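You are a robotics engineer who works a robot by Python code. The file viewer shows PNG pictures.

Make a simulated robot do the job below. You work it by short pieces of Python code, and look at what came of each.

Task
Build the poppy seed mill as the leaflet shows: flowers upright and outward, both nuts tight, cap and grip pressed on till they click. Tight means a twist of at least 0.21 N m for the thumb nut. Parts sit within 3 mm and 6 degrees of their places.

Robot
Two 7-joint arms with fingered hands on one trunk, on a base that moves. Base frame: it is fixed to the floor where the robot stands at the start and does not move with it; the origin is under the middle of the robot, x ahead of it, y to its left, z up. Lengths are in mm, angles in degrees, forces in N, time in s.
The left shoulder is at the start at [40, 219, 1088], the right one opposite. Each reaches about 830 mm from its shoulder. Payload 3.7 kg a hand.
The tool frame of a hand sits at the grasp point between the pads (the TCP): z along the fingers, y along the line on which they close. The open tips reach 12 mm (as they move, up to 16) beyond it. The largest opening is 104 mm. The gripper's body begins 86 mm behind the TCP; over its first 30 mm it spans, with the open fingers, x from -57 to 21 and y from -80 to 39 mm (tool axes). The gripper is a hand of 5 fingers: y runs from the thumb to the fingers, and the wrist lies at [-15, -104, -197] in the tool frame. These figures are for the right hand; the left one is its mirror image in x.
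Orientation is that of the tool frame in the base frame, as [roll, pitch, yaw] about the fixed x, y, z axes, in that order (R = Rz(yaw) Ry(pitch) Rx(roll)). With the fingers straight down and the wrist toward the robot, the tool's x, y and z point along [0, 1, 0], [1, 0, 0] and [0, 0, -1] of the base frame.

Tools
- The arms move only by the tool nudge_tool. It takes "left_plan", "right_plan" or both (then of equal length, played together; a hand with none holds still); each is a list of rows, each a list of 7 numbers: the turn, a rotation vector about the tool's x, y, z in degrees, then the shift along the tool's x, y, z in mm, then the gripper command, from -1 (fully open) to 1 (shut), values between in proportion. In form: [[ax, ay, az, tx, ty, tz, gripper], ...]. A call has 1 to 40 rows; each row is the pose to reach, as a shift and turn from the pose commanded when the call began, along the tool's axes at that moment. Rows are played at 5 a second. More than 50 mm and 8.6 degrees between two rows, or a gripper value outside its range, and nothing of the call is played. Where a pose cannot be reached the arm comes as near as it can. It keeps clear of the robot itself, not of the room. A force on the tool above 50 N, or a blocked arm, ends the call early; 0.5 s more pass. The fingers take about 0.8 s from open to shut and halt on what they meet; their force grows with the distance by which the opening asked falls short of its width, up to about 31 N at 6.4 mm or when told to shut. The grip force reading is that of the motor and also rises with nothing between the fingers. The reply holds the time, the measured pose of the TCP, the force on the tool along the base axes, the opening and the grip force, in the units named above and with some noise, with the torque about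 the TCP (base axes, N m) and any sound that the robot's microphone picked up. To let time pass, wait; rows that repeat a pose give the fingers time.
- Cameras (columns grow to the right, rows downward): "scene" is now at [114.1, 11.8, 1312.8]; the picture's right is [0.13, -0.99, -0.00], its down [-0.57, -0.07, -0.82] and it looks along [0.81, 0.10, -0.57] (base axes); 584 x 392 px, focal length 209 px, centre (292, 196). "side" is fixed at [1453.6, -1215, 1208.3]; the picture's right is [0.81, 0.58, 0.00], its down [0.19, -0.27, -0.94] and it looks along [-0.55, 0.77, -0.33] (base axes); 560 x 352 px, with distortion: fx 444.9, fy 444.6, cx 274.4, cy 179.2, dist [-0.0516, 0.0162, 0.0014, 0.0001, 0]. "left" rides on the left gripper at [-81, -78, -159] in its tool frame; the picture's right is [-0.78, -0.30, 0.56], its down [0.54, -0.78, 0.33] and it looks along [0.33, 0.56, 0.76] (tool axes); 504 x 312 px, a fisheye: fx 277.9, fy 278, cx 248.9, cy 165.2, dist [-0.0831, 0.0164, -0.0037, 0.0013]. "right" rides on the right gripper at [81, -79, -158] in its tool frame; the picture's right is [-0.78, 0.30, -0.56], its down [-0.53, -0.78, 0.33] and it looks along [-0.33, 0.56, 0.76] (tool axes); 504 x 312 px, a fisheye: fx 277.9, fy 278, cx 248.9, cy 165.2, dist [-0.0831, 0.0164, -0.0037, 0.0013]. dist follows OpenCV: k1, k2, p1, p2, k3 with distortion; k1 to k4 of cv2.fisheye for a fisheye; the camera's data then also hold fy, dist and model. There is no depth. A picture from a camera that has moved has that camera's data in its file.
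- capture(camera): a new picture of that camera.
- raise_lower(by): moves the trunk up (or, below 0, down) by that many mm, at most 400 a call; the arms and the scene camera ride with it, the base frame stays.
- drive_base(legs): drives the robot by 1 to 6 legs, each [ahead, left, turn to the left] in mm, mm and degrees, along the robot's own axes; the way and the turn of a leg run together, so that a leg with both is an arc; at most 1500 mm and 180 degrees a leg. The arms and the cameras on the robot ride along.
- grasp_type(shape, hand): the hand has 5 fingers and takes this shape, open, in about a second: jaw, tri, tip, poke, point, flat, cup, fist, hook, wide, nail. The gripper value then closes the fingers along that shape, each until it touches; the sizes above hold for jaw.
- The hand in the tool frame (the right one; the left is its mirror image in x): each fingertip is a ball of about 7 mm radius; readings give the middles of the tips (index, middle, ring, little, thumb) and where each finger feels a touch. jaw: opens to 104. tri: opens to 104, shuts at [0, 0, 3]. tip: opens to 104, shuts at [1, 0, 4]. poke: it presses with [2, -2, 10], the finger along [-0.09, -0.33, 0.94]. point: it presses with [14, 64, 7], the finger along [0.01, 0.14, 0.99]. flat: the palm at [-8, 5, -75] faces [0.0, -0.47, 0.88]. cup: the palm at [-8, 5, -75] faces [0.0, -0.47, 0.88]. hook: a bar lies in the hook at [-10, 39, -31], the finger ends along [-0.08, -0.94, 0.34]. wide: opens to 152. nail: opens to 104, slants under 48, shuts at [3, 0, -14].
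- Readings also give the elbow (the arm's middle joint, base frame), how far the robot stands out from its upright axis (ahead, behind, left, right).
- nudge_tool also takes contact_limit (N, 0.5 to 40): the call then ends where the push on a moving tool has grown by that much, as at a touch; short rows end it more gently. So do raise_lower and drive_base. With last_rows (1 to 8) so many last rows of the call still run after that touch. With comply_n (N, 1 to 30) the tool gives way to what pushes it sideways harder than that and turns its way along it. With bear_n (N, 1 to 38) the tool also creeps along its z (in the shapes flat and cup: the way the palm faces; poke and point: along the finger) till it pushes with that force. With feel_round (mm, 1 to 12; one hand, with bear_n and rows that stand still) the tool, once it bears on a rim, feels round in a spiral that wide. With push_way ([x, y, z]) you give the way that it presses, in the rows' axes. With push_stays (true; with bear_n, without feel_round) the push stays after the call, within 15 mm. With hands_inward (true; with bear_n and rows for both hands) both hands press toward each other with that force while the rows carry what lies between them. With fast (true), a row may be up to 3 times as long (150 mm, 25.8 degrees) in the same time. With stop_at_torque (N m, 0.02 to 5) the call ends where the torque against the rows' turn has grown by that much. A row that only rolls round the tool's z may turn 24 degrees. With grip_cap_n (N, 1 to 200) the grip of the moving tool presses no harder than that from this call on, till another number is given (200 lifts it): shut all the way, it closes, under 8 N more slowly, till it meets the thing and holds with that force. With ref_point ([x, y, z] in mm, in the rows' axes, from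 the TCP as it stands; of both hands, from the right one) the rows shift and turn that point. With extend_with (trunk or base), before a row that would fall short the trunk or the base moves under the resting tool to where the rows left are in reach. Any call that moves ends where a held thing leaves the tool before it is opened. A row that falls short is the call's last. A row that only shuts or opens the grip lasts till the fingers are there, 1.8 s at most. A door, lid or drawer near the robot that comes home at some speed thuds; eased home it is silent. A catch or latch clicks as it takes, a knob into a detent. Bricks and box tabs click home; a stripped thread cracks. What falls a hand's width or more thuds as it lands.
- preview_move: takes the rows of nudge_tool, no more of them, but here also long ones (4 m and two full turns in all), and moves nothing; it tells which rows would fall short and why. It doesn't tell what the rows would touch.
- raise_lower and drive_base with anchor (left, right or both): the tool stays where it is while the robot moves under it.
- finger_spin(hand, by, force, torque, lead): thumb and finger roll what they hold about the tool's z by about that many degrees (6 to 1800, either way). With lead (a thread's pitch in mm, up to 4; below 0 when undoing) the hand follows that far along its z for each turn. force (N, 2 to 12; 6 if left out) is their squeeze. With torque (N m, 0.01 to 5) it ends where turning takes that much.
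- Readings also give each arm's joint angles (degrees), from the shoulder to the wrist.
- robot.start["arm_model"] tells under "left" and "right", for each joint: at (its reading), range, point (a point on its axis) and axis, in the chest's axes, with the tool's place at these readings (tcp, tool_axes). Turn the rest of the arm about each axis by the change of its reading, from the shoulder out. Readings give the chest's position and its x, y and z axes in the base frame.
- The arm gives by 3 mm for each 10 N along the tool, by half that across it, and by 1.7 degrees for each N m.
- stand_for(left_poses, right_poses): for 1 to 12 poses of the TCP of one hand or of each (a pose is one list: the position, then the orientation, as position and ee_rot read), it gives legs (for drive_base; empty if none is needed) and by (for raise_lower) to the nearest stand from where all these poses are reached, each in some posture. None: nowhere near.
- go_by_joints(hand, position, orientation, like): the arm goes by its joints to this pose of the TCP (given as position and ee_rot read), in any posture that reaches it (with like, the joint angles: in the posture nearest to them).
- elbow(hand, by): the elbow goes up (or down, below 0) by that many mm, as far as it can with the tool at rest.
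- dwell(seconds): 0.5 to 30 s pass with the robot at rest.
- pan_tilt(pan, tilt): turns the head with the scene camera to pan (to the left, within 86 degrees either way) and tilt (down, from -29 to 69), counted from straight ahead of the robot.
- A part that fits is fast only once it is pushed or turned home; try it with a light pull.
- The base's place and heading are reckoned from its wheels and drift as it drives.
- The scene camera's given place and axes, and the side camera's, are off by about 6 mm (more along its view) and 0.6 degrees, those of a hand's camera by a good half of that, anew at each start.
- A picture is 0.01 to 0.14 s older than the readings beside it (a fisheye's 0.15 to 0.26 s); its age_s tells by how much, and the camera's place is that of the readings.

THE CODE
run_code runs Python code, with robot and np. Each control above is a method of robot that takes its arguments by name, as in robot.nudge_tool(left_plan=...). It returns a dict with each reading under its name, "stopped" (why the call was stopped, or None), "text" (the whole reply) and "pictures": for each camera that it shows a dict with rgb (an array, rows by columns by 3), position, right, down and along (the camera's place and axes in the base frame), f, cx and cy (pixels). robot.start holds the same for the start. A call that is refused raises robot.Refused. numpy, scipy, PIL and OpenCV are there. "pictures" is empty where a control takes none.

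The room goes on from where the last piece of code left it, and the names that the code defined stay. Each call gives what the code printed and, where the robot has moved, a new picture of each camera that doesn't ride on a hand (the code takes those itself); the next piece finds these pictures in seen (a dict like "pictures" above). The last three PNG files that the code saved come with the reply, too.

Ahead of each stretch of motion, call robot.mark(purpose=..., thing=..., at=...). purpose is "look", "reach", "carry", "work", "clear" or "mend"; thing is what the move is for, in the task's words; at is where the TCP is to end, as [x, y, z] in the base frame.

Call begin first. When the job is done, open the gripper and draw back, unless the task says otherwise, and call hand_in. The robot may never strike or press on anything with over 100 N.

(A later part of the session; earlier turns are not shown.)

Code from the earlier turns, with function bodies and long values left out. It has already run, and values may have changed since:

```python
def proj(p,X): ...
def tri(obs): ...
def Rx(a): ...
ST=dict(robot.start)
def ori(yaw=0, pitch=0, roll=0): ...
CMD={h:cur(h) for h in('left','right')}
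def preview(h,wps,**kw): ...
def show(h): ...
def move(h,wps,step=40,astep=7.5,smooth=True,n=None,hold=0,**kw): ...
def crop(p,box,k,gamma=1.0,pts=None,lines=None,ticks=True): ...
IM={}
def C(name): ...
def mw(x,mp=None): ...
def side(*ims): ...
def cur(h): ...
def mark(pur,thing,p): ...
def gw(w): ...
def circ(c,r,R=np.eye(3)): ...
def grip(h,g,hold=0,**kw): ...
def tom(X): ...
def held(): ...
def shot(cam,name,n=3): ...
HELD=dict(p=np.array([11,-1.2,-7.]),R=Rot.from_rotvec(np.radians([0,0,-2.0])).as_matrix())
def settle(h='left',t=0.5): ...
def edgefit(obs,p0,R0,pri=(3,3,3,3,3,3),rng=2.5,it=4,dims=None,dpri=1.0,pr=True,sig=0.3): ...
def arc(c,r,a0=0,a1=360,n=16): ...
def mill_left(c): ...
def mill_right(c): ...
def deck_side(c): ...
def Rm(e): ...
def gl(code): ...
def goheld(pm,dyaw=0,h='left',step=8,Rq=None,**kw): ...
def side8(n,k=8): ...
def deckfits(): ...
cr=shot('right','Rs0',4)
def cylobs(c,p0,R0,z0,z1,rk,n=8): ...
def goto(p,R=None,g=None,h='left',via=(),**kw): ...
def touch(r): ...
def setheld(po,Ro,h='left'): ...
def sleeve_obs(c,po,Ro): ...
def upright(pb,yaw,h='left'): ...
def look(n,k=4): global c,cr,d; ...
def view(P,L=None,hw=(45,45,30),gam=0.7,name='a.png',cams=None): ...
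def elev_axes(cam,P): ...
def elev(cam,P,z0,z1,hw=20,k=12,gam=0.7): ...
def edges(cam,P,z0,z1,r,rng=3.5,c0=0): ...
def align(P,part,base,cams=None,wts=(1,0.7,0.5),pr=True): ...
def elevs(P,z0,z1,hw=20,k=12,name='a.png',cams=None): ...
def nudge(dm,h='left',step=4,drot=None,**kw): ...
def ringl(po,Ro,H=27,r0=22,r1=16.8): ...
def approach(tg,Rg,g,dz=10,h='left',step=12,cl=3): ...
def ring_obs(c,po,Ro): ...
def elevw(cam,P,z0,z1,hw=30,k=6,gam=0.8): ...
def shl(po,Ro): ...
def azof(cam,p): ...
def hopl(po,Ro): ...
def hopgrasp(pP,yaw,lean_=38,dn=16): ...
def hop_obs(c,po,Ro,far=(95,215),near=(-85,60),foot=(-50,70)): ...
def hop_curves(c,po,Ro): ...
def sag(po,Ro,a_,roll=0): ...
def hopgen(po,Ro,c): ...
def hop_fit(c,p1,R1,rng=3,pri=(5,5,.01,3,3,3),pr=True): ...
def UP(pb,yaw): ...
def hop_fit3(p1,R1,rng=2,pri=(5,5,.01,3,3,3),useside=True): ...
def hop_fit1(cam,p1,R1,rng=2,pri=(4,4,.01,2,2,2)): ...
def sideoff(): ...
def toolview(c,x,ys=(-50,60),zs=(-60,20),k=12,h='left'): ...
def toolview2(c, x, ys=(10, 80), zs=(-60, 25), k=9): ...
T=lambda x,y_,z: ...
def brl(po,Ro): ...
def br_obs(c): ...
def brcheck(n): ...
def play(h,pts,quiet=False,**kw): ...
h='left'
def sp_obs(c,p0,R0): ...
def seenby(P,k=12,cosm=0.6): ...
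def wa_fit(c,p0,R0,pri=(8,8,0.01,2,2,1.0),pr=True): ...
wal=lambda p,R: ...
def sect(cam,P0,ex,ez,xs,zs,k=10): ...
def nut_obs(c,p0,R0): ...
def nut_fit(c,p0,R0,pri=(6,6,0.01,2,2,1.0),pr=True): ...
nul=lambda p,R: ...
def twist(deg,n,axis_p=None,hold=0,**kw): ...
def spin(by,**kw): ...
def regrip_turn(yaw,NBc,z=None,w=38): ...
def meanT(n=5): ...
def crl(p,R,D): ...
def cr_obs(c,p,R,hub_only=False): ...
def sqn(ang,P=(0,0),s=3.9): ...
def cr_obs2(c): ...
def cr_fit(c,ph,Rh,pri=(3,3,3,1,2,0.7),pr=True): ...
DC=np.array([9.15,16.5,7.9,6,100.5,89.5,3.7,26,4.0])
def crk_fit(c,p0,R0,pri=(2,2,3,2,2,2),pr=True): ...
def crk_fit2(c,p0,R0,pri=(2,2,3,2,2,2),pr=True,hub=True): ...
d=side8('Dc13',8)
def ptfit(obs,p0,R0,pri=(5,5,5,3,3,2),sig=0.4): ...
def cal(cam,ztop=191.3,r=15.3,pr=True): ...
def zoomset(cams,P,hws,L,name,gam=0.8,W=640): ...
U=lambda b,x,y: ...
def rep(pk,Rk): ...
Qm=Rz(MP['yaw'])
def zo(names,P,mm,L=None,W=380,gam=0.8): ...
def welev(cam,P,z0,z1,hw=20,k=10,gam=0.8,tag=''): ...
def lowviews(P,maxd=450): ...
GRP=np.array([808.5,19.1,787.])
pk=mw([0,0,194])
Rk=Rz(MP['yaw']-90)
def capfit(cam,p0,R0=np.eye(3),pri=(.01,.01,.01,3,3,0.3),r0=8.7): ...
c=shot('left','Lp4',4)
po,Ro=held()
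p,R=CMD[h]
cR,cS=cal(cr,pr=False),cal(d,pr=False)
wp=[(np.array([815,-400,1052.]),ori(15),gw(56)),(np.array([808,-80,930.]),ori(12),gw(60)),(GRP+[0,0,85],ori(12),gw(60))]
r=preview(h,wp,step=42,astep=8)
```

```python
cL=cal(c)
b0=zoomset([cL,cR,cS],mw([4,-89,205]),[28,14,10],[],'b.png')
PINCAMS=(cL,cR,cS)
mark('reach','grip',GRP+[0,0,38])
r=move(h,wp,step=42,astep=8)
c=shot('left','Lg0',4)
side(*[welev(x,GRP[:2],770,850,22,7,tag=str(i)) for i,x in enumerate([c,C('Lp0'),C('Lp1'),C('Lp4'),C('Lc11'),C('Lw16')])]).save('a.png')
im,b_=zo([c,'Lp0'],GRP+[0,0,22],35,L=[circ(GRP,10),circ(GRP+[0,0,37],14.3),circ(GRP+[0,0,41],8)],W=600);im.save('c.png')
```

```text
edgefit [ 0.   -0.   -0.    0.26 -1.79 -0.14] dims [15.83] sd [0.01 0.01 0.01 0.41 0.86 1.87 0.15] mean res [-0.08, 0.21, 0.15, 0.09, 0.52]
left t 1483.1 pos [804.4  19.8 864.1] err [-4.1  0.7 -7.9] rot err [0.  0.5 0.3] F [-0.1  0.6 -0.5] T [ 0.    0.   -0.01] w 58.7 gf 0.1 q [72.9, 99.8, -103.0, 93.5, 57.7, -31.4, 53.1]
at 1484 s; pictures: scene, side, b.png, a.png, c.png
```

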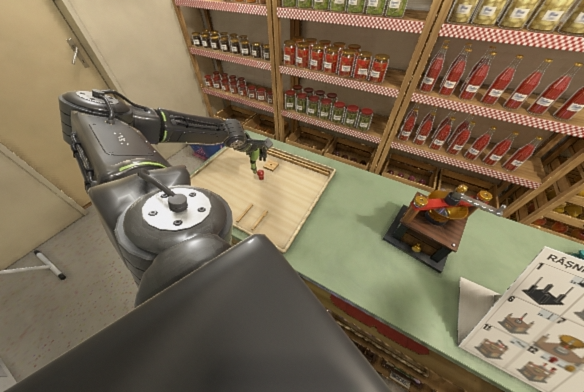

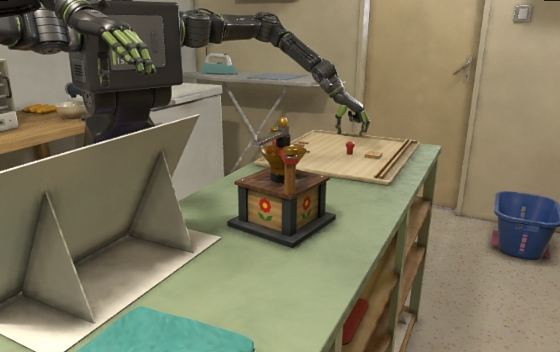

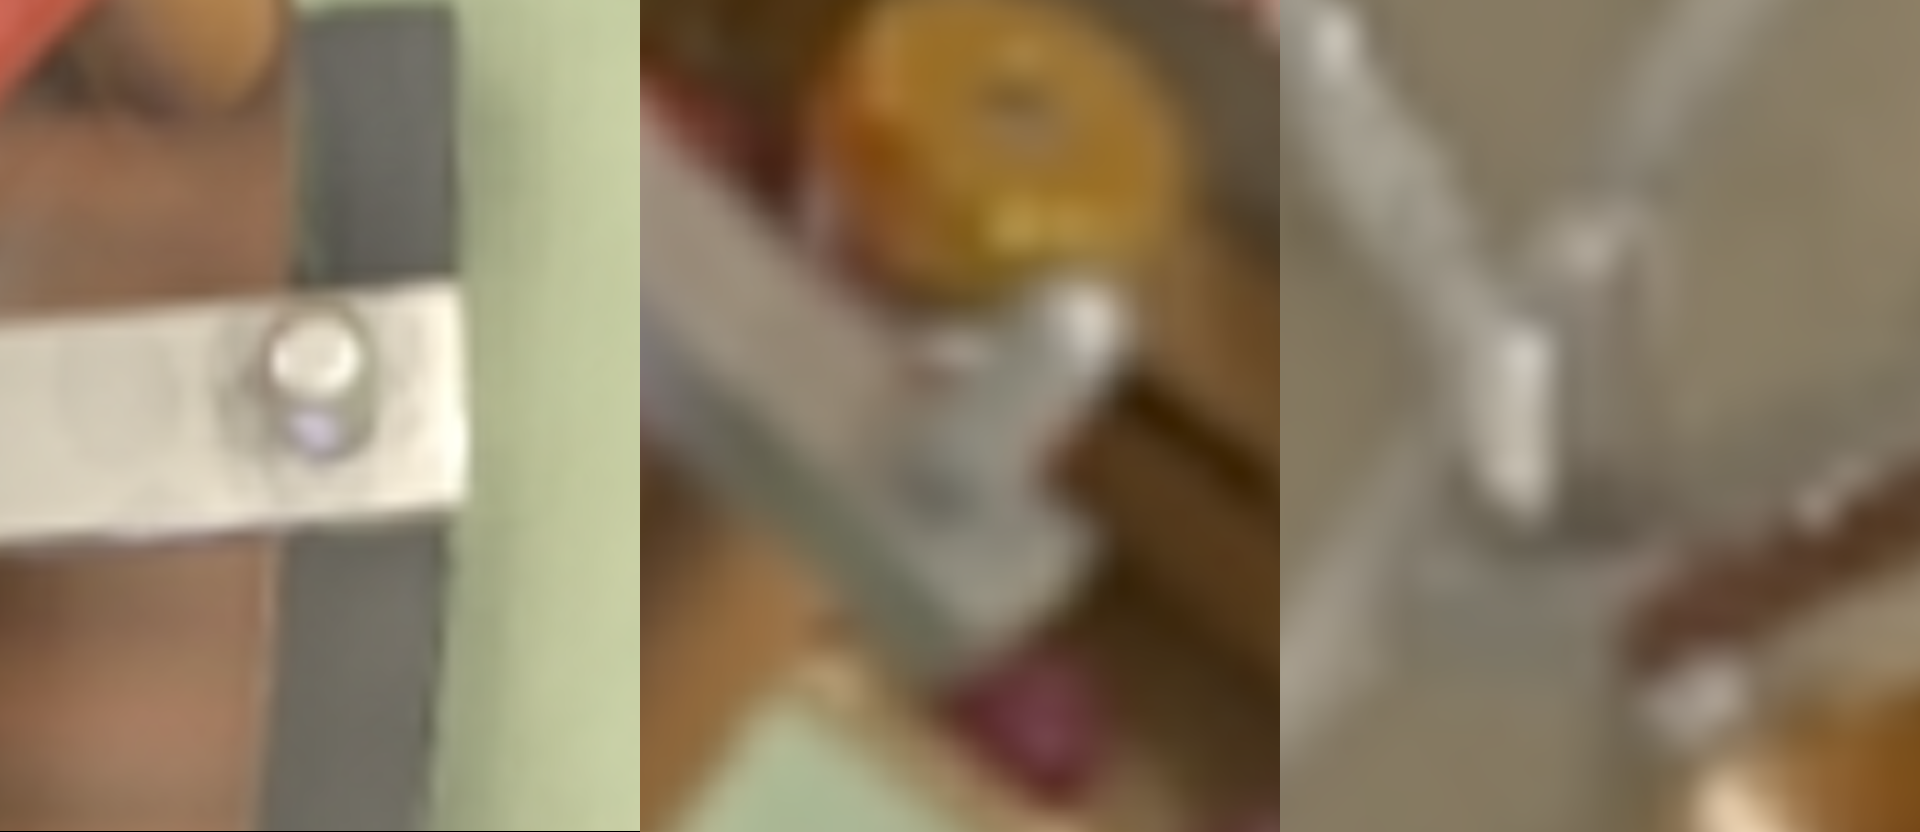

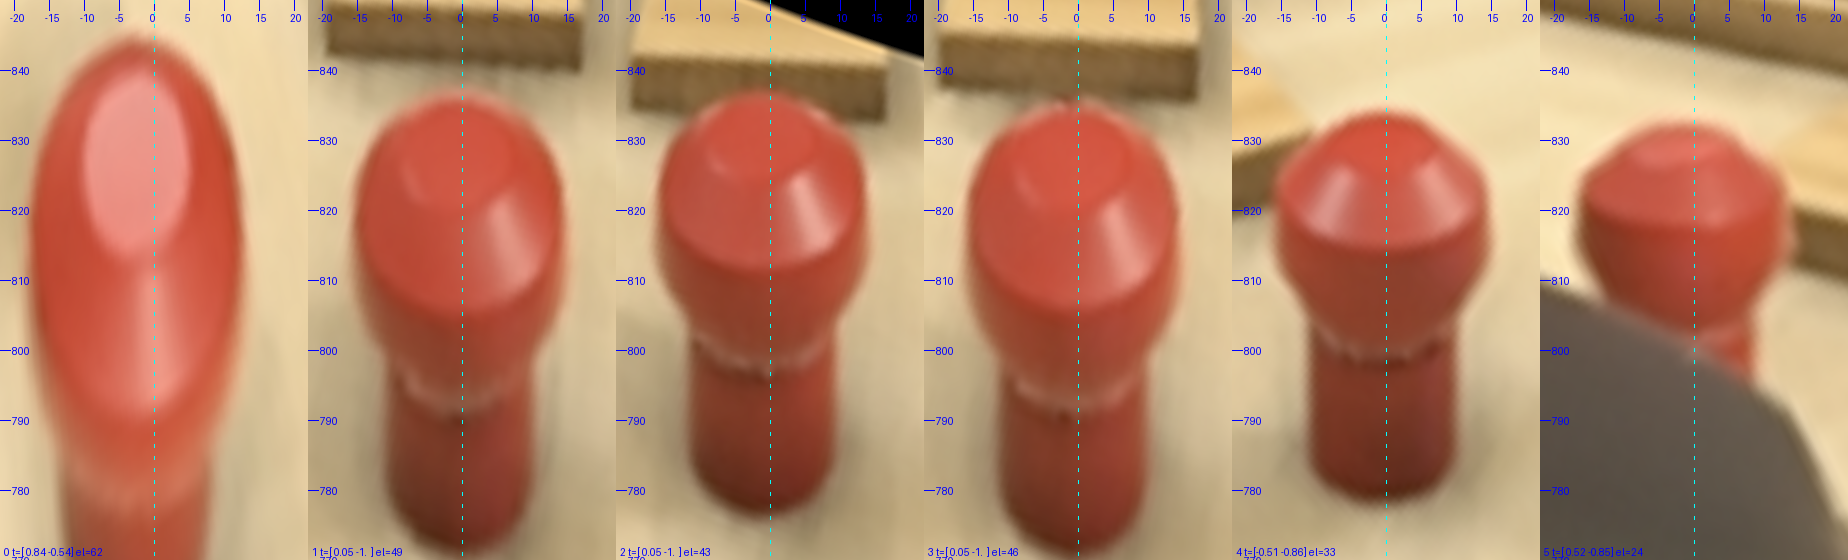

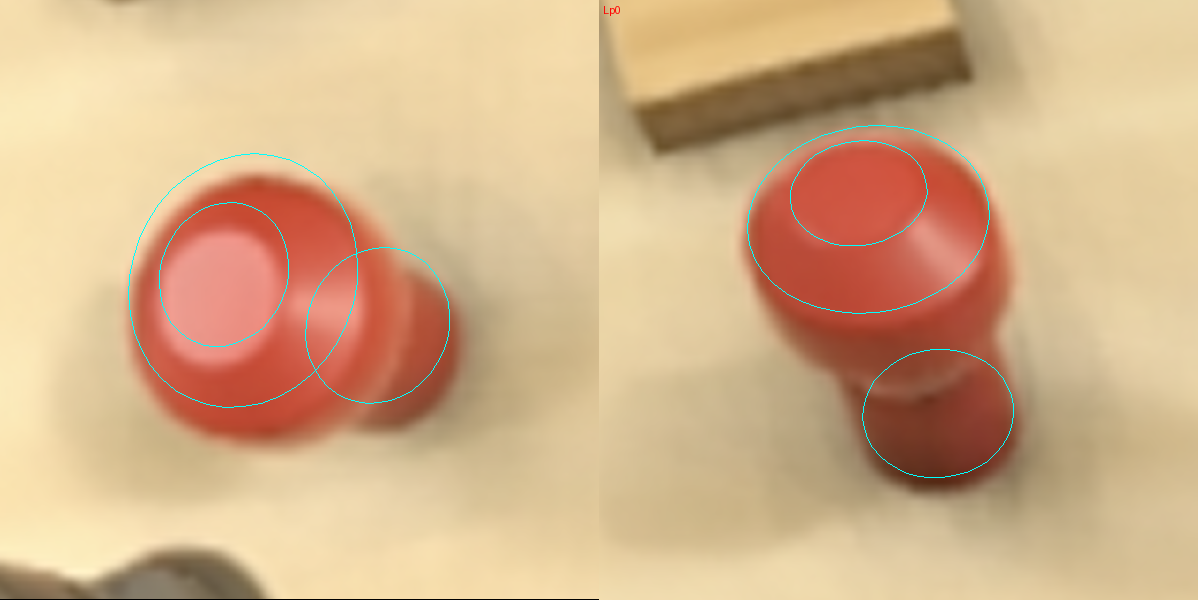

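```python
DG=[10.5,7.6,14.4,15.3,43.0,37.0,31.0]
def gl(p,R,D=DG): return [circ(p,D[0],R),circ(p+R@[0,0,D[4]],D[1],R),circ(p+R@[0,0,D[5]],D[2],R),circ(p+R@[0,0,D[6]],D[3],R)]
def gobs(cam,p0,R0,top=True,bot=True,cham=True,stem=True):
    v=R0.T@(cam['position']-p0);az=np.degrees(np.arctan2(v[1],v[0]));ob=[]
    if stem: ob+=cylobs(cam,p0,R0,1,10,0)[0]
    if bot: ob+=[(cam,lambda d:arc([0,0,0],d[0],az-70,az+70,14))]
    if top: ob+=[(cam,lambda d:arc([0,0,d[4]],d[1],0,345,24))]
    if cham: ob+=[(cam,lambda d:arc([0,0,d[5]],d[2],az-60,az+60,14))]
    return ob
for cam,p0 in [(C('Lp0'),GRP+[-1.5,0.5,0]),(C('Lc11'),GRP),(c,GRP+[-3,0,0])]:
    pg,Rg_,dd=edgefit(gobs(cam,p0,np.eye(3)),p0,np.eye(3),pri=(.01,.01,.01,3,3,0.1),dims=DG,dpri=0.7,rng=2.5);print(pg.round(1))
im,b_=zo([c],pg+[0,0,22],30,L=gl(pg,np.eye(3),dd),W=700);im.save('a.png')
pt_=tri([(PINCAMS[0],U(b0[0],316,358)),(PINCAMS[1],U(b0[1],1082-640,322)),(PINCAMS[2],U(b0[2],1585-1280,240))]);print(pt_,tom(pt_[0]))
pb_=tri([(PINCAMS[0],U(b0[0],320,405)),(PINCAMS[1],U(b0[1],958-640,480)),(PINCAMS[2],U(b0[2],1555-1280,525))]);print(pb_,tom(pb_[0]))
```

```text
edgefit [-0.    0.   -0.   -0.33 -0.12  0.  ] dims [10.53  8.17 14.76 15.3  43.   37.72 31.  ] sd [0.01 0.01 0.01 0.19 0.07 0.1  0.09 0.1  0.51 0.7  0.23 0.68 0.7 ] mean res [0.07, 0.13, 0.03, -0.04, 0.14]
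[806.7  19.5 787. ]
edgefit [-0.    0.   -0.   -0.32  0.89 -0.  ] dims [10.59  8.21 13.64 15.3  43.08 36.88 31.  ] sd [0.01 0.01 0.01 0.2  0.13 0.1  0.08 0.11 0.44 0.7  0.14 0.37 0.7 ] mean res [0.03, 0.04, 0.0, -0.0, -0.0]
[808.2  20.  787. ]
edgefit [0.   0.   0.   1.24 2.27 0.  ] dims [13.05  7.5  16.95 15.3  38.78 37.01 31.  ] sd [0.01 0.01 0.01 0.15 0.23 0.1  0.18 0.07 0.36 0.7  0.48 0.63 0.7 ] mean res [-0.01, -0.2, -0.32, -0.01, 0.11]
[806.7  21.4 787. ]
(array([ 823.4, -685.5, 1012.5]), [array([1.7, 0.6]), array([-0.4, -0.4]), array([ 0.4, -0. ])]) [  5.44227484 -91.00953145 216.72543491]
(array([ 822.6, -685. ,  995.3]), [array([2.6, 1.2]), array([-0.6,  0.1]), array([ 1.1, -0.5])]) [  4.56396128 -90.66519834 199.52543491]
at 1484 s; pictures: a.png
```

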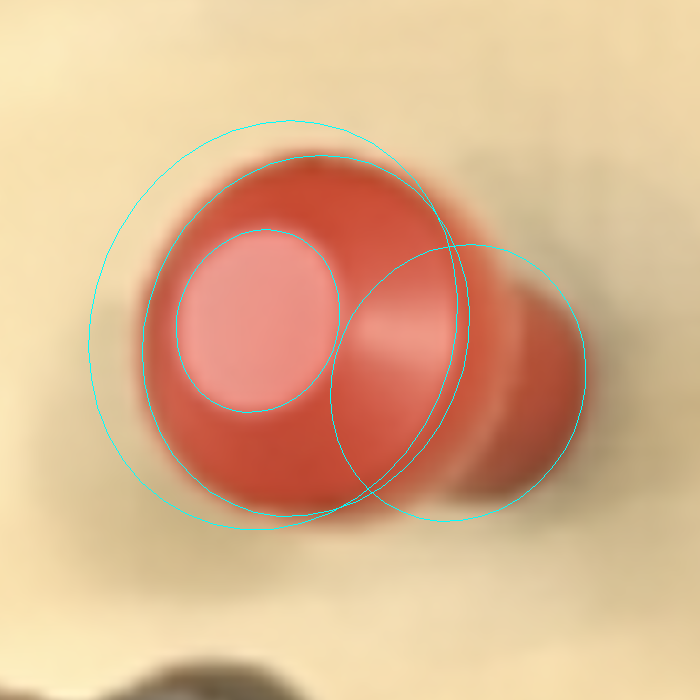

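```python
def topfit(cam,p0,R0=np.eye(3),zp=0.05,**kw): return edgefit(gobs(cam,p0,R0,bot=False,cham=False,stem=False),p0,R0,pri=(.01,.01,.01,3,3,zp),dims=DG,dpri=0.1,rng=3,**kw)
pg,_,dd=topfit(c,np.array([805.8,20,786.]));print(pg)
Rg=ori(12);tg=pg+[0,0,40]-Rg@[0,0.6,0]
r=goto(tg,Rg,gw(48),step=9,contact_limit=2.5,hold=1);print(r['stopped'])
c=shot('left','Lg1',4);pg,_,dd=topfit(c,pg);print(pg,cur(h)[1].T@(pg-cur(h)[0]),ST['left_fingertips'])
im,b_=zo([c],pg+[0,0,30],45,L=gl(pg,np.eye(3)),W=700);im.save('a.png')
```

```text
edgefit [-0.    0.    0.    0.02 -0.29 -0.  ] dims [10.5   7.41 14.4  15.3  43.   37.   31.  ] sd [0.01 0.01 0.01 0.09 0.11 0.05 0.1  0.06 0.1  0.1  0.1  0.1  0.1 ] mean res [-0.05]
[805.81972075  19.70589818 785.99911735]
left t 1487.5 pos [805.6  19.9 827. ] err [-3.8  1.  -6.9] rot err [-0.1  0.6  0.4] F [ 0.7 -0.1  0. ] T [ 0.01 -0.   -0.01] w 47.6 gf 0.1 q [70.4, 96.0, -107.9, 90.1, 50.3, -24.9, 62.5]
None
edgefit [ 0.    0.   -0.    1.72  1.76  0.  ] dims [10.5   7.82 14.4  15.3  43.01 37.   31.  ] sd [0.01 0.01 0.01 0.11 0.14 0.05 0.1  0.08 0.1  0.1  0.1  0.1  0.1 ] mean res [0.1]
[807.5418537   21.46934769 786.00068365] [ 1.25058699  2.33679051 41.09974295] [[-9.0, 31.1, 4.7], [8.4, 31.1, 4.0], [25.3, -6.6, -55.4], [35.3, -7.6, -61.2], [0.3, -31.8, 2.5]]
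at 1488 s; pictures: scene, side, a.png
```

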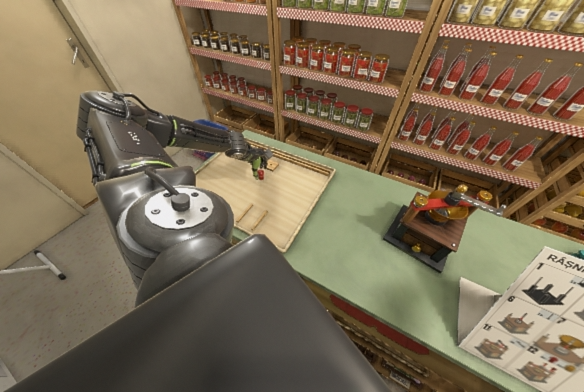

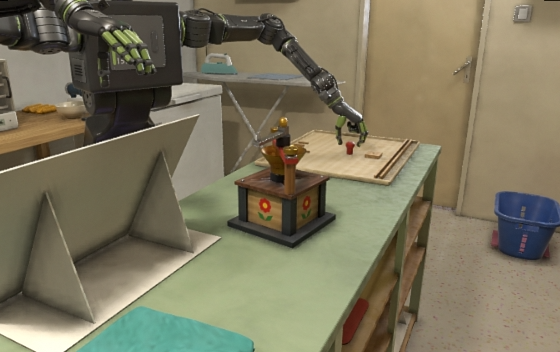

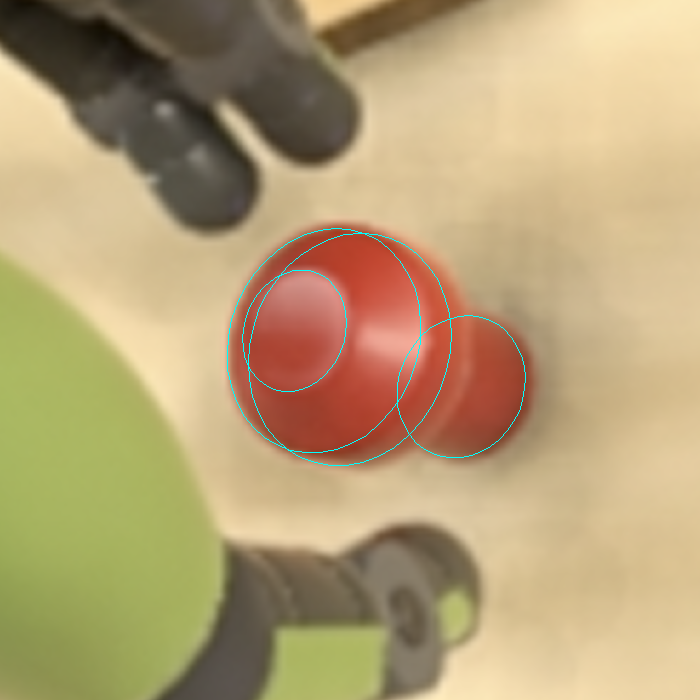

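```python
d=side8('Dg1',8);p,R=cur(h)
tips=[p+R@np.array(x) for x in np.array(ST['left_fingertips'])[[0,1,4]]]
im=welev(d,pg[:2],780,860,50,10);im.save('a.png')
u_,v_=proj(d,pg+[0,0,30]);crop(d,(u_-25,v_-22,u_+25,v_+15),22,0.8,pts=tips,lines=gl(pg,np.eye(3))).save('b.png')
```

```text
at 1490 s; pictures: a.png, b.png
```

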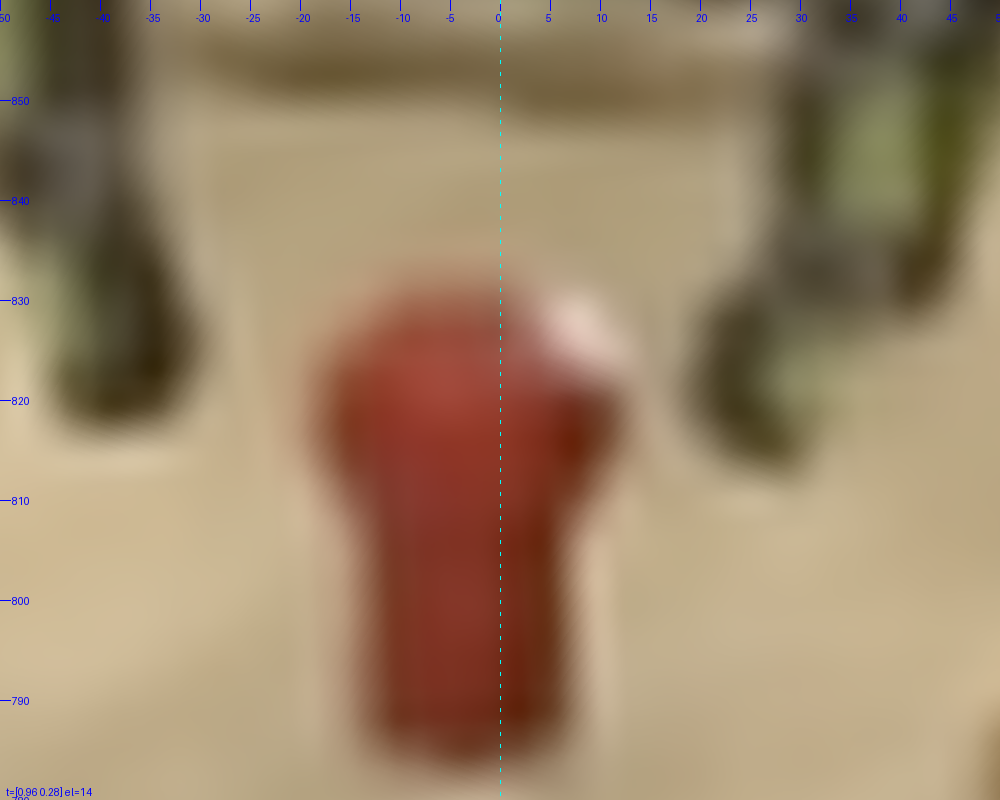

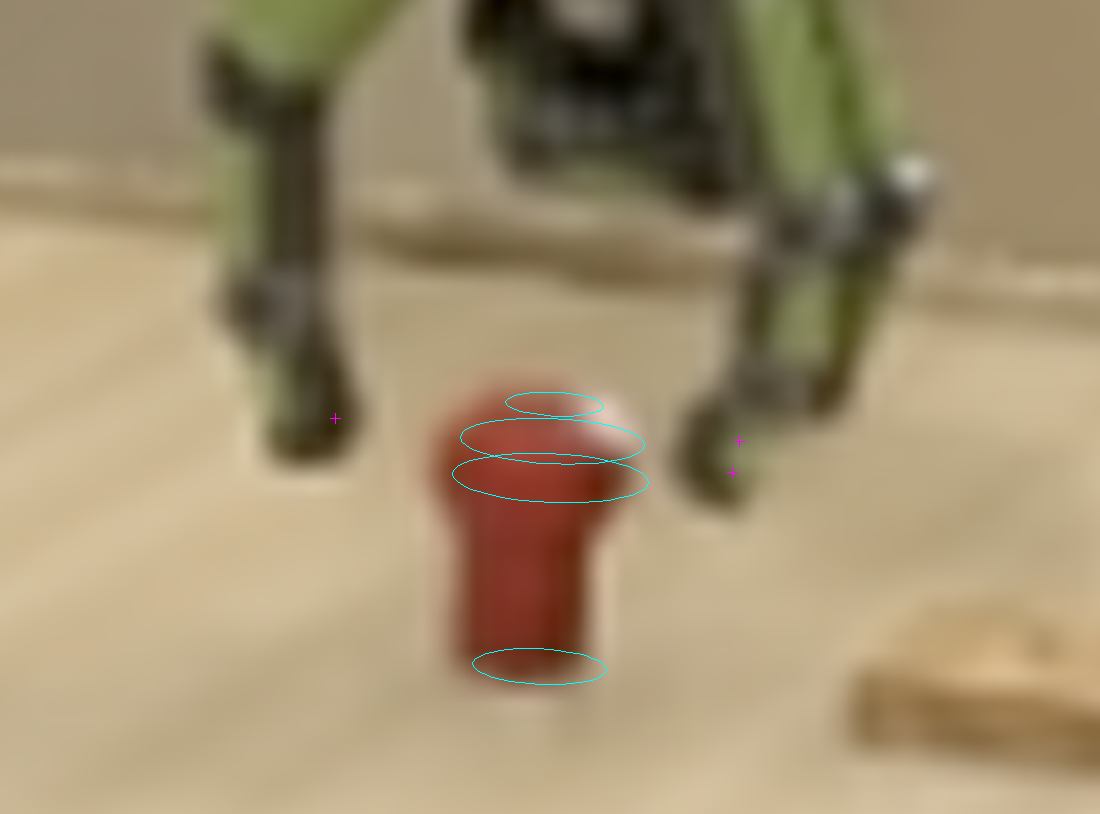

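```python
p,R=CMD[h];R0_=cur(h)[1]
r=move(h,[(p+R0_@[1.0,1.5,0]+[0,0,-4.3],R,gw(40))],step=2.5,contact_limit=2.5)
r=grip(h,1,hold=2,grip_cap_n=8);touch(r)
c=shot('left','Lg2',4);pg2,_,dd=topfit(c,pg);print(pg2,cur(h)[1].T@(pg2-cur(h)[0]))
d=side8('Dg2',6)
im,b_=zo([c],pg2+[0,0,30],45,L=gl(pg2,np.eye(3)),W=700);side(im,welev(d,pg[:2],780,850,40,10)).save('a.png')
```

```text
left t 1493.3 pos [806.8  21.4 822.8] err [-3.8  1.2 -6.8] rot err [-0.1  0.6  0.4] F [0.3 0.2 1.1] T [-0.   -0.01  0.  ] w 39.9 gf 0.1 q [70.1, 95.4, -108.3, 89.2, 50.0, -24.1, 63.1]
left t 1494.9 pos [806.9  21.4 822.9] err [-3.8  1.2 -6.8] rot err [-0.1  0.6  0.4] F [-0.5  0.2 -0.1] T [-0.02  0.02  0.  ] w 24.6 gf 8.1 q [70.0, 95.4, -108.3, 89.1, 50.0, -24.1, 63.0]
['left_touch: [[-7.1, 15.3, 4.7], [6.4, 14.1, 5.4], -, -, [-1.1, -14.5, 4.0]]'] [[-7.6, 20.2, 3.9], [8.1, 17.4, 3.5], [0.1, -20.3, 3.0]]
edgefit [-0.    0.   -0.    0.5  -0.96 -0.  ] dims [10.5  7.5 14.4 15.3 43.  37.  31. ] sd [0.01 0.01 0.01 0.08 0.11 0.05 0.1  0.05 0.1  0.1  0.1  0.1  0.1 ] mean res [-0.04]
[808.044607    20.50482374 785.99971323] [-1.07284073  1.18377728 36.86004895]
at 1496 s; pictures: scene, side, a.png
```

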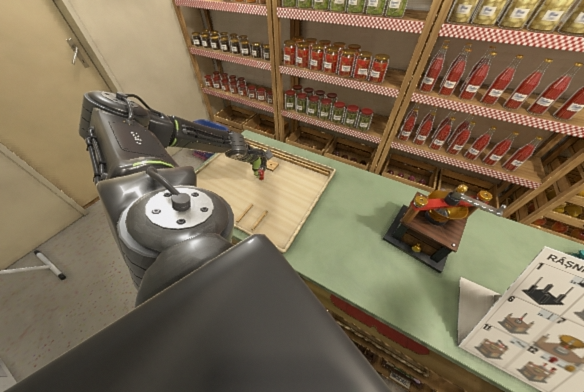

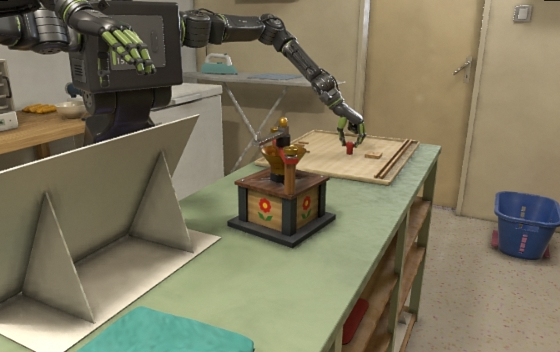

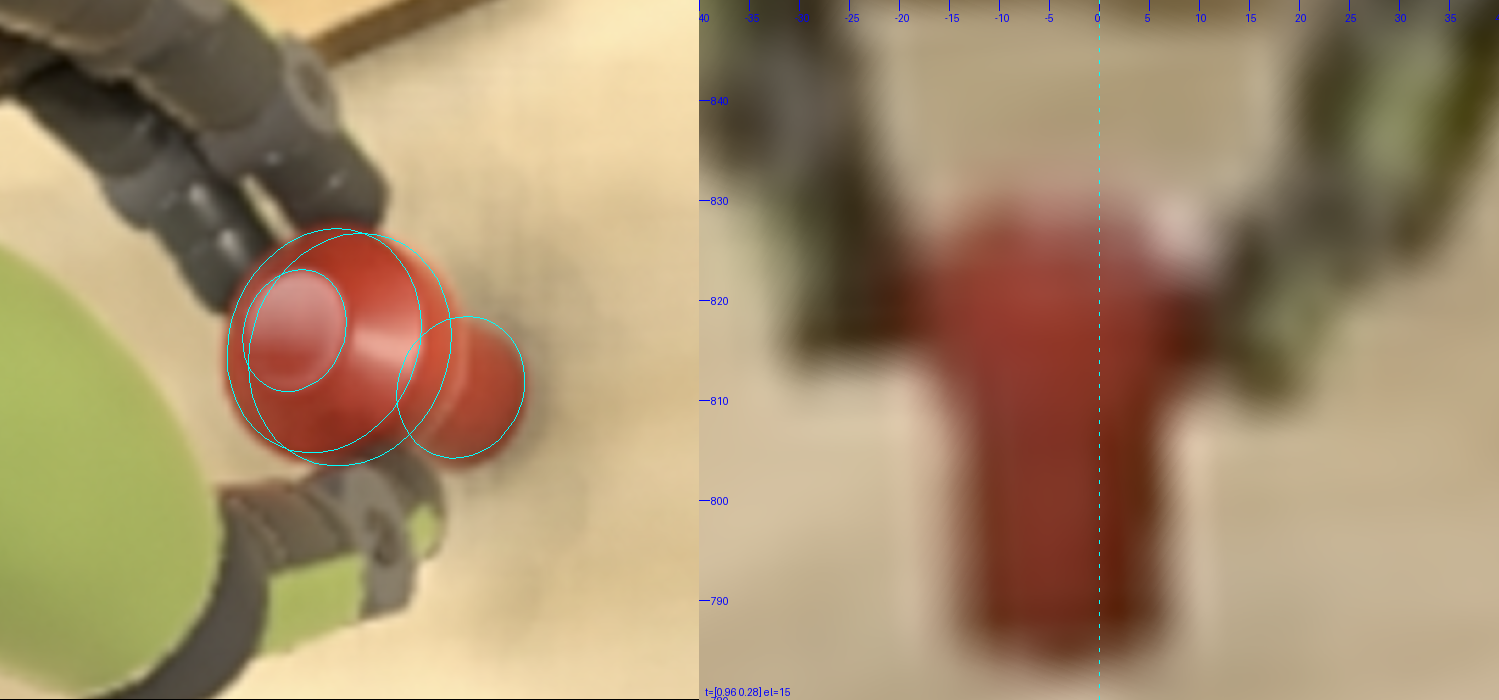

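```python
PIN=mw([5.2,-90.8,216.7])
mark('carry','grip',PIN+[0,0,25])
setheld(pg2,np.eye(3))
r=nudge([0,0,32],step=8,contact_limit=4);touch(r)
c=shot('left','Lg3',4);d=side8('Dg3',6);po,Ro=held()
pg3,Rg3,dd=edgefit(gobs(c,po,Ro,stem=False,cham=False),po,Ro,pri=(3,3,.01,2,2,0.5),dims=DG,dpri=0.1,rng=2.5)
im,b_=zo([c],po+[0,0,30],35,L=gl(pg3,Rg3),W=700);side(im,welev(d,po[:2],po[2]-8,po[2]+62,40,10)).save('a.png')
wp=[(np.array([803,-130,950.]),ori(8)),(np.array([800,-400,1085.]),ori(-8)),(np.array([812,-620,1088.]),ori(-20)),(np.r_[PIN[:2],1068.],ori(-22))]
r=preview(h,wp,step=40,astep=8)
```

```text
held [-1.07  1.18 36.86] axis in tool [-0.001 -0.002 -1.   ]
left t 1497.8 pos [806.6  21.  853.9] err [-4.   0.8 -7.7] rot err [-0.   0.7  0.5] F [-0.5  1.   0.1] T [-0.01 -0.02  0.01] w 23.3 gf 8.7 q [70.9, 98.8, -103.3, 92.4, 56.1, -28.9, 55.1]
['left_touch: [[-8.6, 14.9, 5.5], [5.8, 13.8, 4.9], -, -, [-1.2, -15.0, 3.9]]'] [[-8.6, 20.1, 4.0], [8.1, 17.4, 3.5], [0.1, -20.3, 3.0]]
edgefit [-0.57  1.21  0.   -1.29 -0.42 -0.02] dims [10.54  7.59 14.4  15.3  43.   37.   31.  ] sd [0.3  0.24 0.01 0.19 0.26 0.48 0.1  0.06 0.1  0.1  0.1  0.1  0.1 ] mean res [0.01, 0.01]
20 rows: every row is in reach
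left fingertips at the last pose, as now bent (base frame): [[947.0, -548.0, 1058.0], [949.0, -531.0, 1058.0], [931.0, -509.0, 1128.0], [933.0, -497.0, 1132.0], [909.0, -530.0, 1059.0]]
at 1500 s; pictures: scene, side, a.png
```

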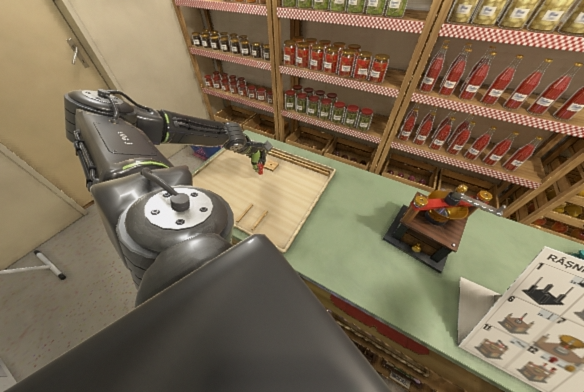

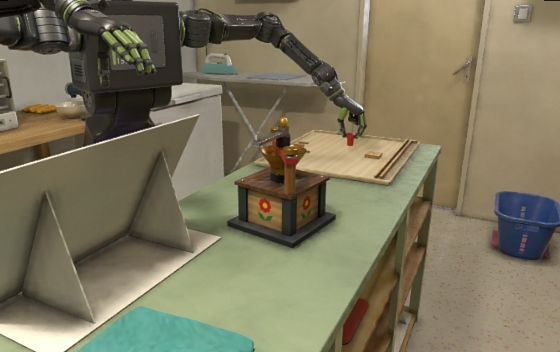

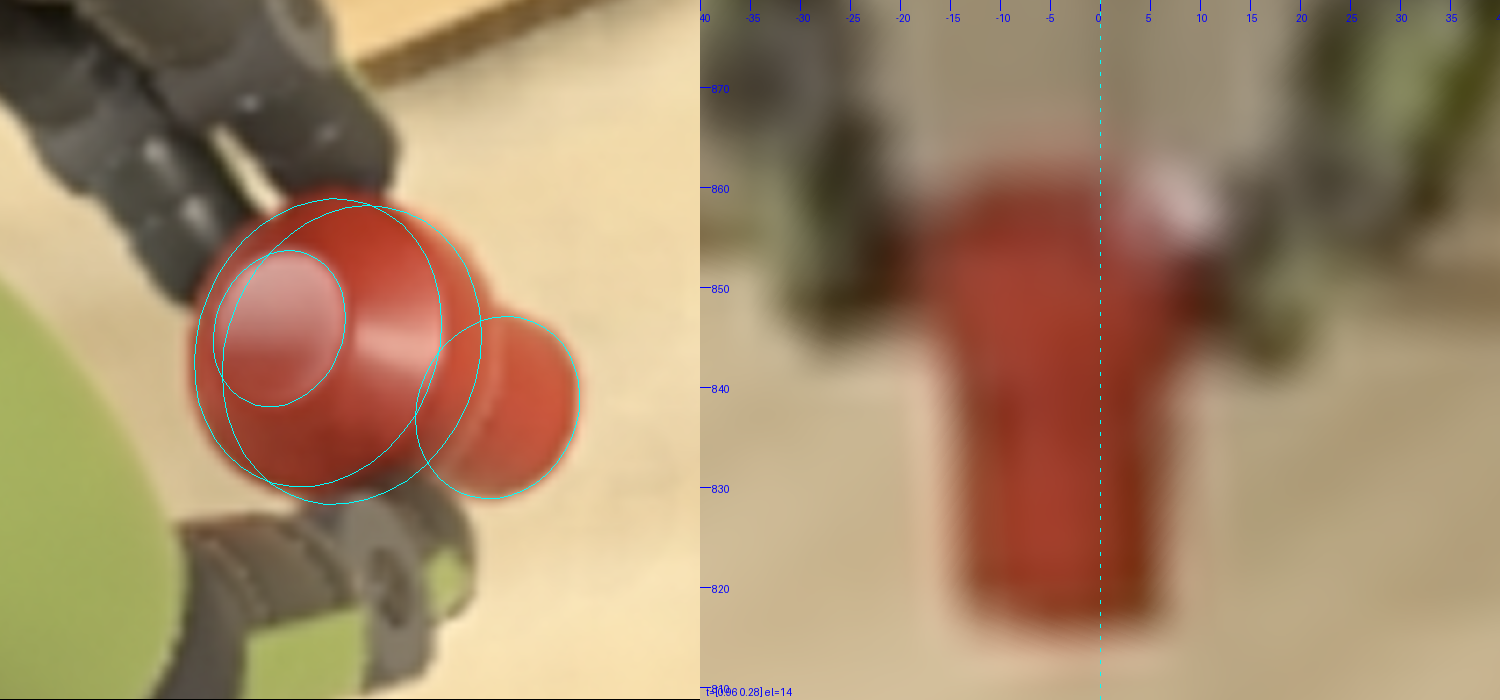

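```python
setheld(pg3,Rg3)
def leanpose(pb,yaw,lean):
    pt,Rt=upright(pb,yaw);D=Qm@Rx(lean)@Qm.T;Rt=D@Rt;return np.array(pb)-Rt@HELD['p'],Rt
pt,Rt=leanpose(PIN+[0,0,16],-22,2.5);print((Qm.T@Rt@HELD['R'][:,2]).round(3))
wp[-1]=(pt,Rt)
r=move(h,wp,step=40,astep=8);touch(r);settle(h,0.5);show(h)
look('g4');cR,cS=cal(cr,pr=False),cal(d,pr=False)
po,Ro=held();print(tom(po))
elevs([5.2,-90.8],185,280,22,11,'a.png',cams=(c,cR,cS))
bs=zoomset([c,cR,cS],PIN+[0,0,15],[60,34,22],gl(po,Ro)+[circ(PIN,3.7)],'b.png')
```

```text
held [-1.22 -0.17 36.88] axis in tool [ 0.004  0.021 -1.   ]
[ 0.    -0.044  0.999]
left t 1507.2 pos [ 822.5 -685.1 1058.6] err [-0.3  0.5 -6.8] rot err [-0.1  0.3 -0. ] F [-0.6  0.5  0.9] T [ 0.02 -0.01  0.01] w 24.5 gf 8.6 q [94.7, 6.1, -87.1, 63.0, 59.3, -77.4, 59.8]
['left_touch: [[-7.5, 16.3, 4.7], [7.1, 13.8, 4.1], -, -, [-1.0, -14.1, 2.9]]'] [[-9.9, 20.1, 4.5], [9.2, 18.3, 4.6], [0.2, -19.7, 3.1]]
left t 1507.8 pos [ 822.2 -685.1 1058.2] err [-0.5  0.5 -7.1] rot err [-0.1  0.3  0. ] F [-0.5  0.4  0.3] T [ 0.    0.01 -0.01] w 24.5 gf 7.8 q [94.7, 6.1, -87.1, 63.1, 59.2, -77.5, 59.9]
[  4.47787641 -90.51597308 225.57478584]
at 1509 s; pictures: scene, side, a.png, b.png
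```

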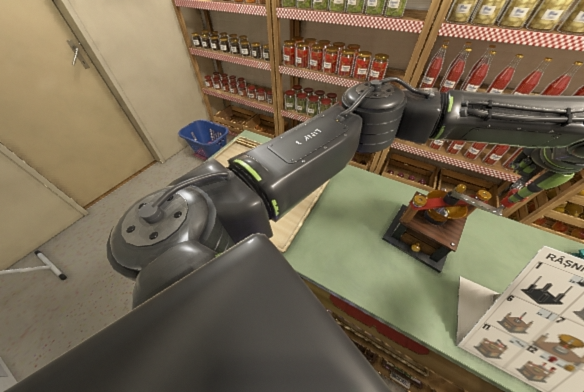

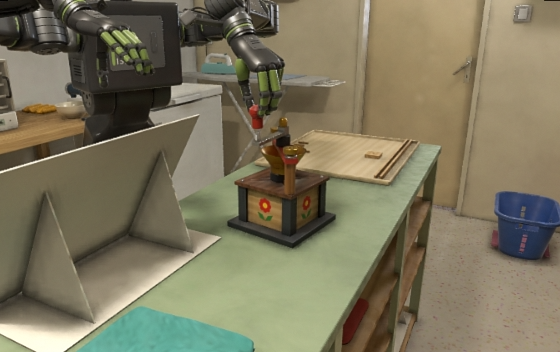

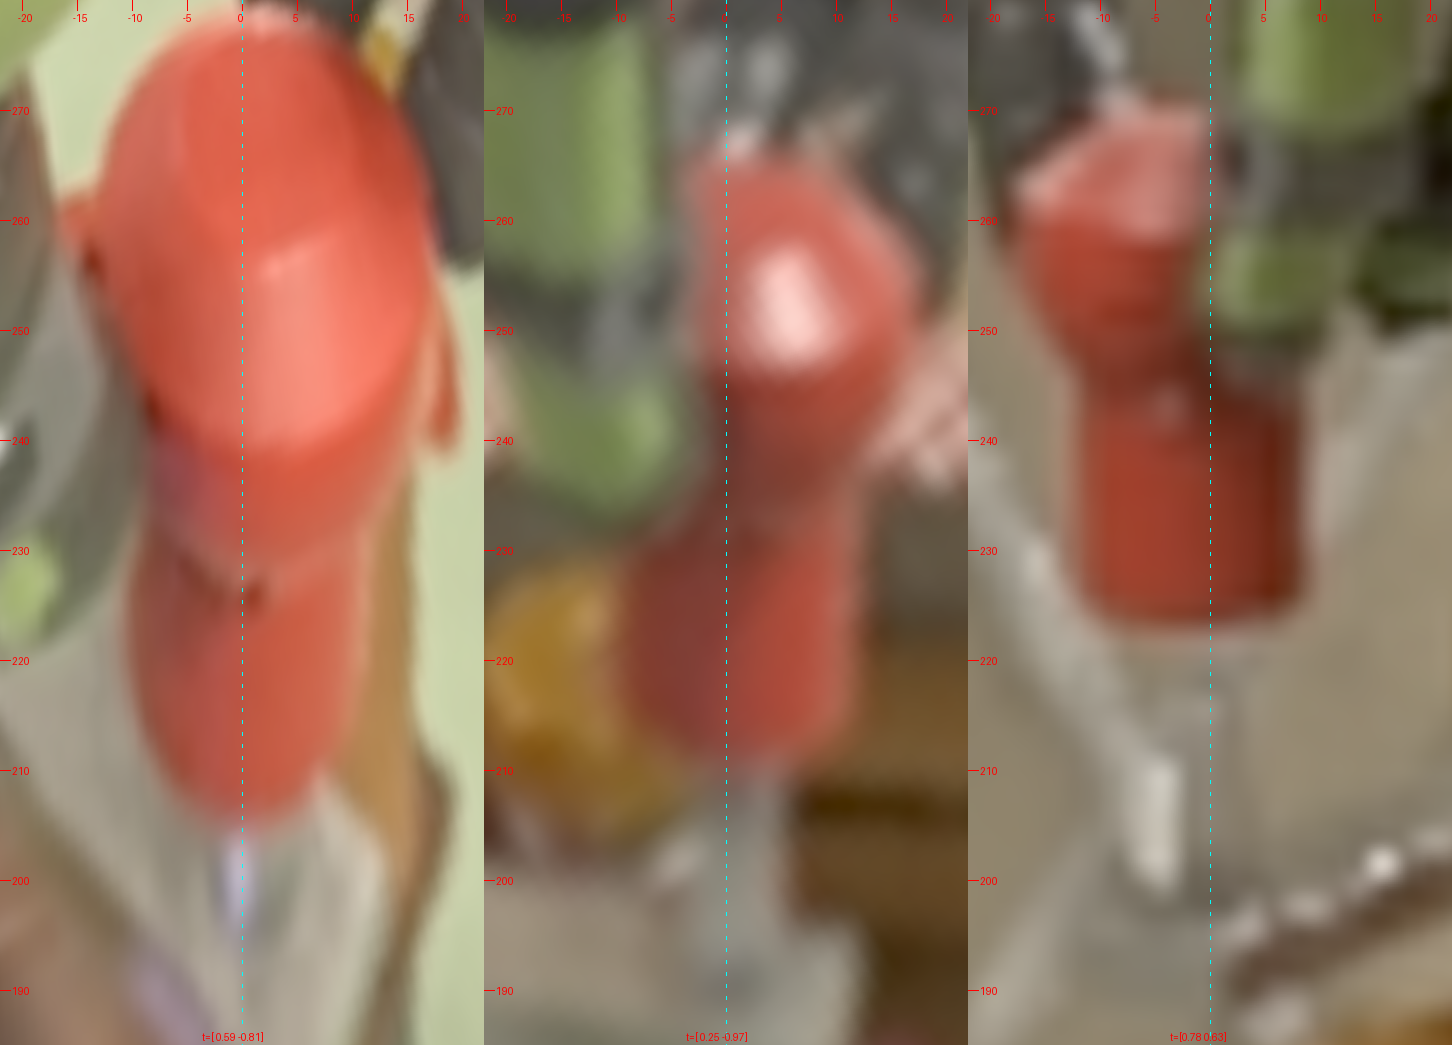

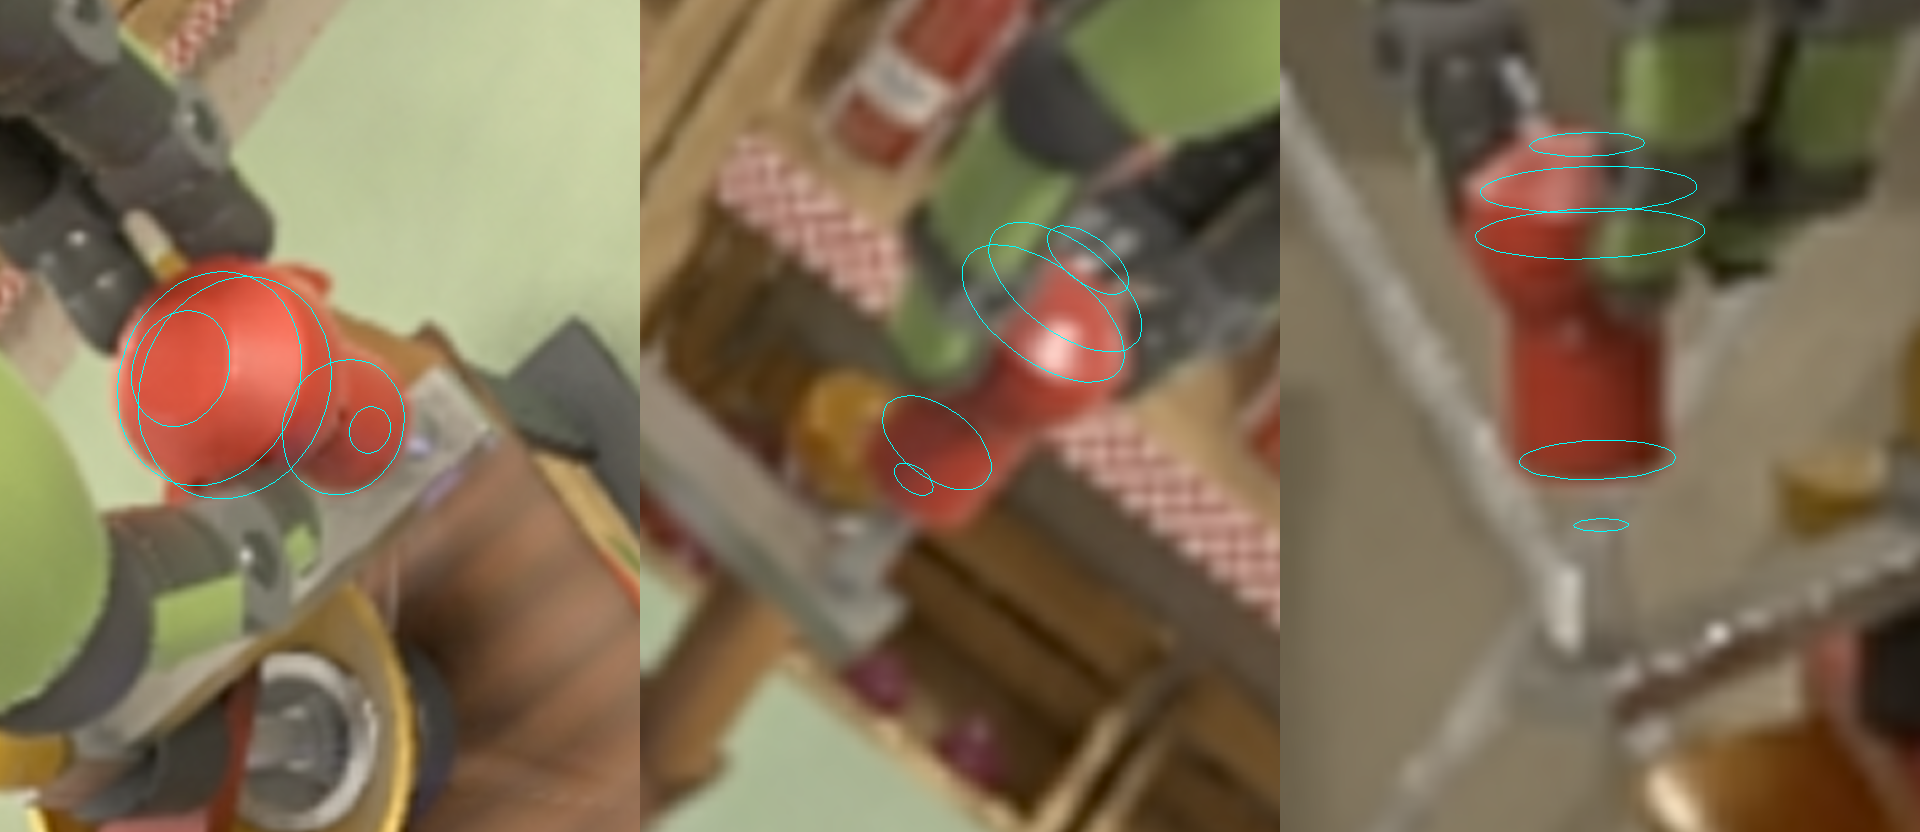

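```python
dn=[n for n in IM if n.startswith('D')];print(dn[-45:])
def diffcam(c1,c0,g=3):
    a1=np.asarray(c1['rgb']).astype(np.float32);a0=np.asarray(c0['rgb']).astype(np.float32)
    s_=a1[60:120,380:480].mean((0,1))/a0[60:120,380:480].mean((0,1))
    c2=dict(c1);c2['rgb']=np.clip(128+g*(a1-a0*s_),0,255);return c2
old=[n for n in dn if n.startswith('Dn')][-1];print(old)
dS=diffcam(cS,C(old));dS2=dict(cS);dS2['rgb']=C('Dg1')['rgb'];dS2=diffcam(dS2,C(old))
side(*[elev(x,[5.2,-90.8],185,245,18,16,gam=1) for x in (dS,dS2,cS)]).save('a.png')
zoomset([cr,cR],mw([0,-40,200]),[50,50],[circ(mw([0,0,191.3]),15.3),circ(PIN,3.7),circ(mw([4.6,-90.7,199.5]),3.7)],'b.png');print(cr['position'],cR['position'])
```

```text
['Dw6', 'Dw7', 'Dw8', 'Dw9', 'Dw10', 'Dw11', 'Dw18', 'Dw19', 'Dw20', 'Dw21', 'Dw22', 'Dn3', 'Dn4', 'Dn5', 'Dn6', 'Dn7', 'Dn8', 'Dn9', 'Dn9b', 'Dn10', 'Dn14', 'Dn18', 'Dn19', 'Dn20', 'Dn21', 'Dn22', 'Dc0', 'Dc4', 'Dc8', 'Dc13', 'Dc14', 'Dc15', 'Dc16', 'Dc17', 'Dc18', 'Dc19', 'Dc20', 'Dc21', 'Dp10', 'Dp11', 'Dp12', 'Dg1', 'Dg2', 'Dg3', 'Dg4']
Dn22
[ 467.3427425  -709.2085015  1253.95087853] [ 464.28400546 -708.68983751 1248.81193771]
at 1509 s; pictures: a.png, b.png
```

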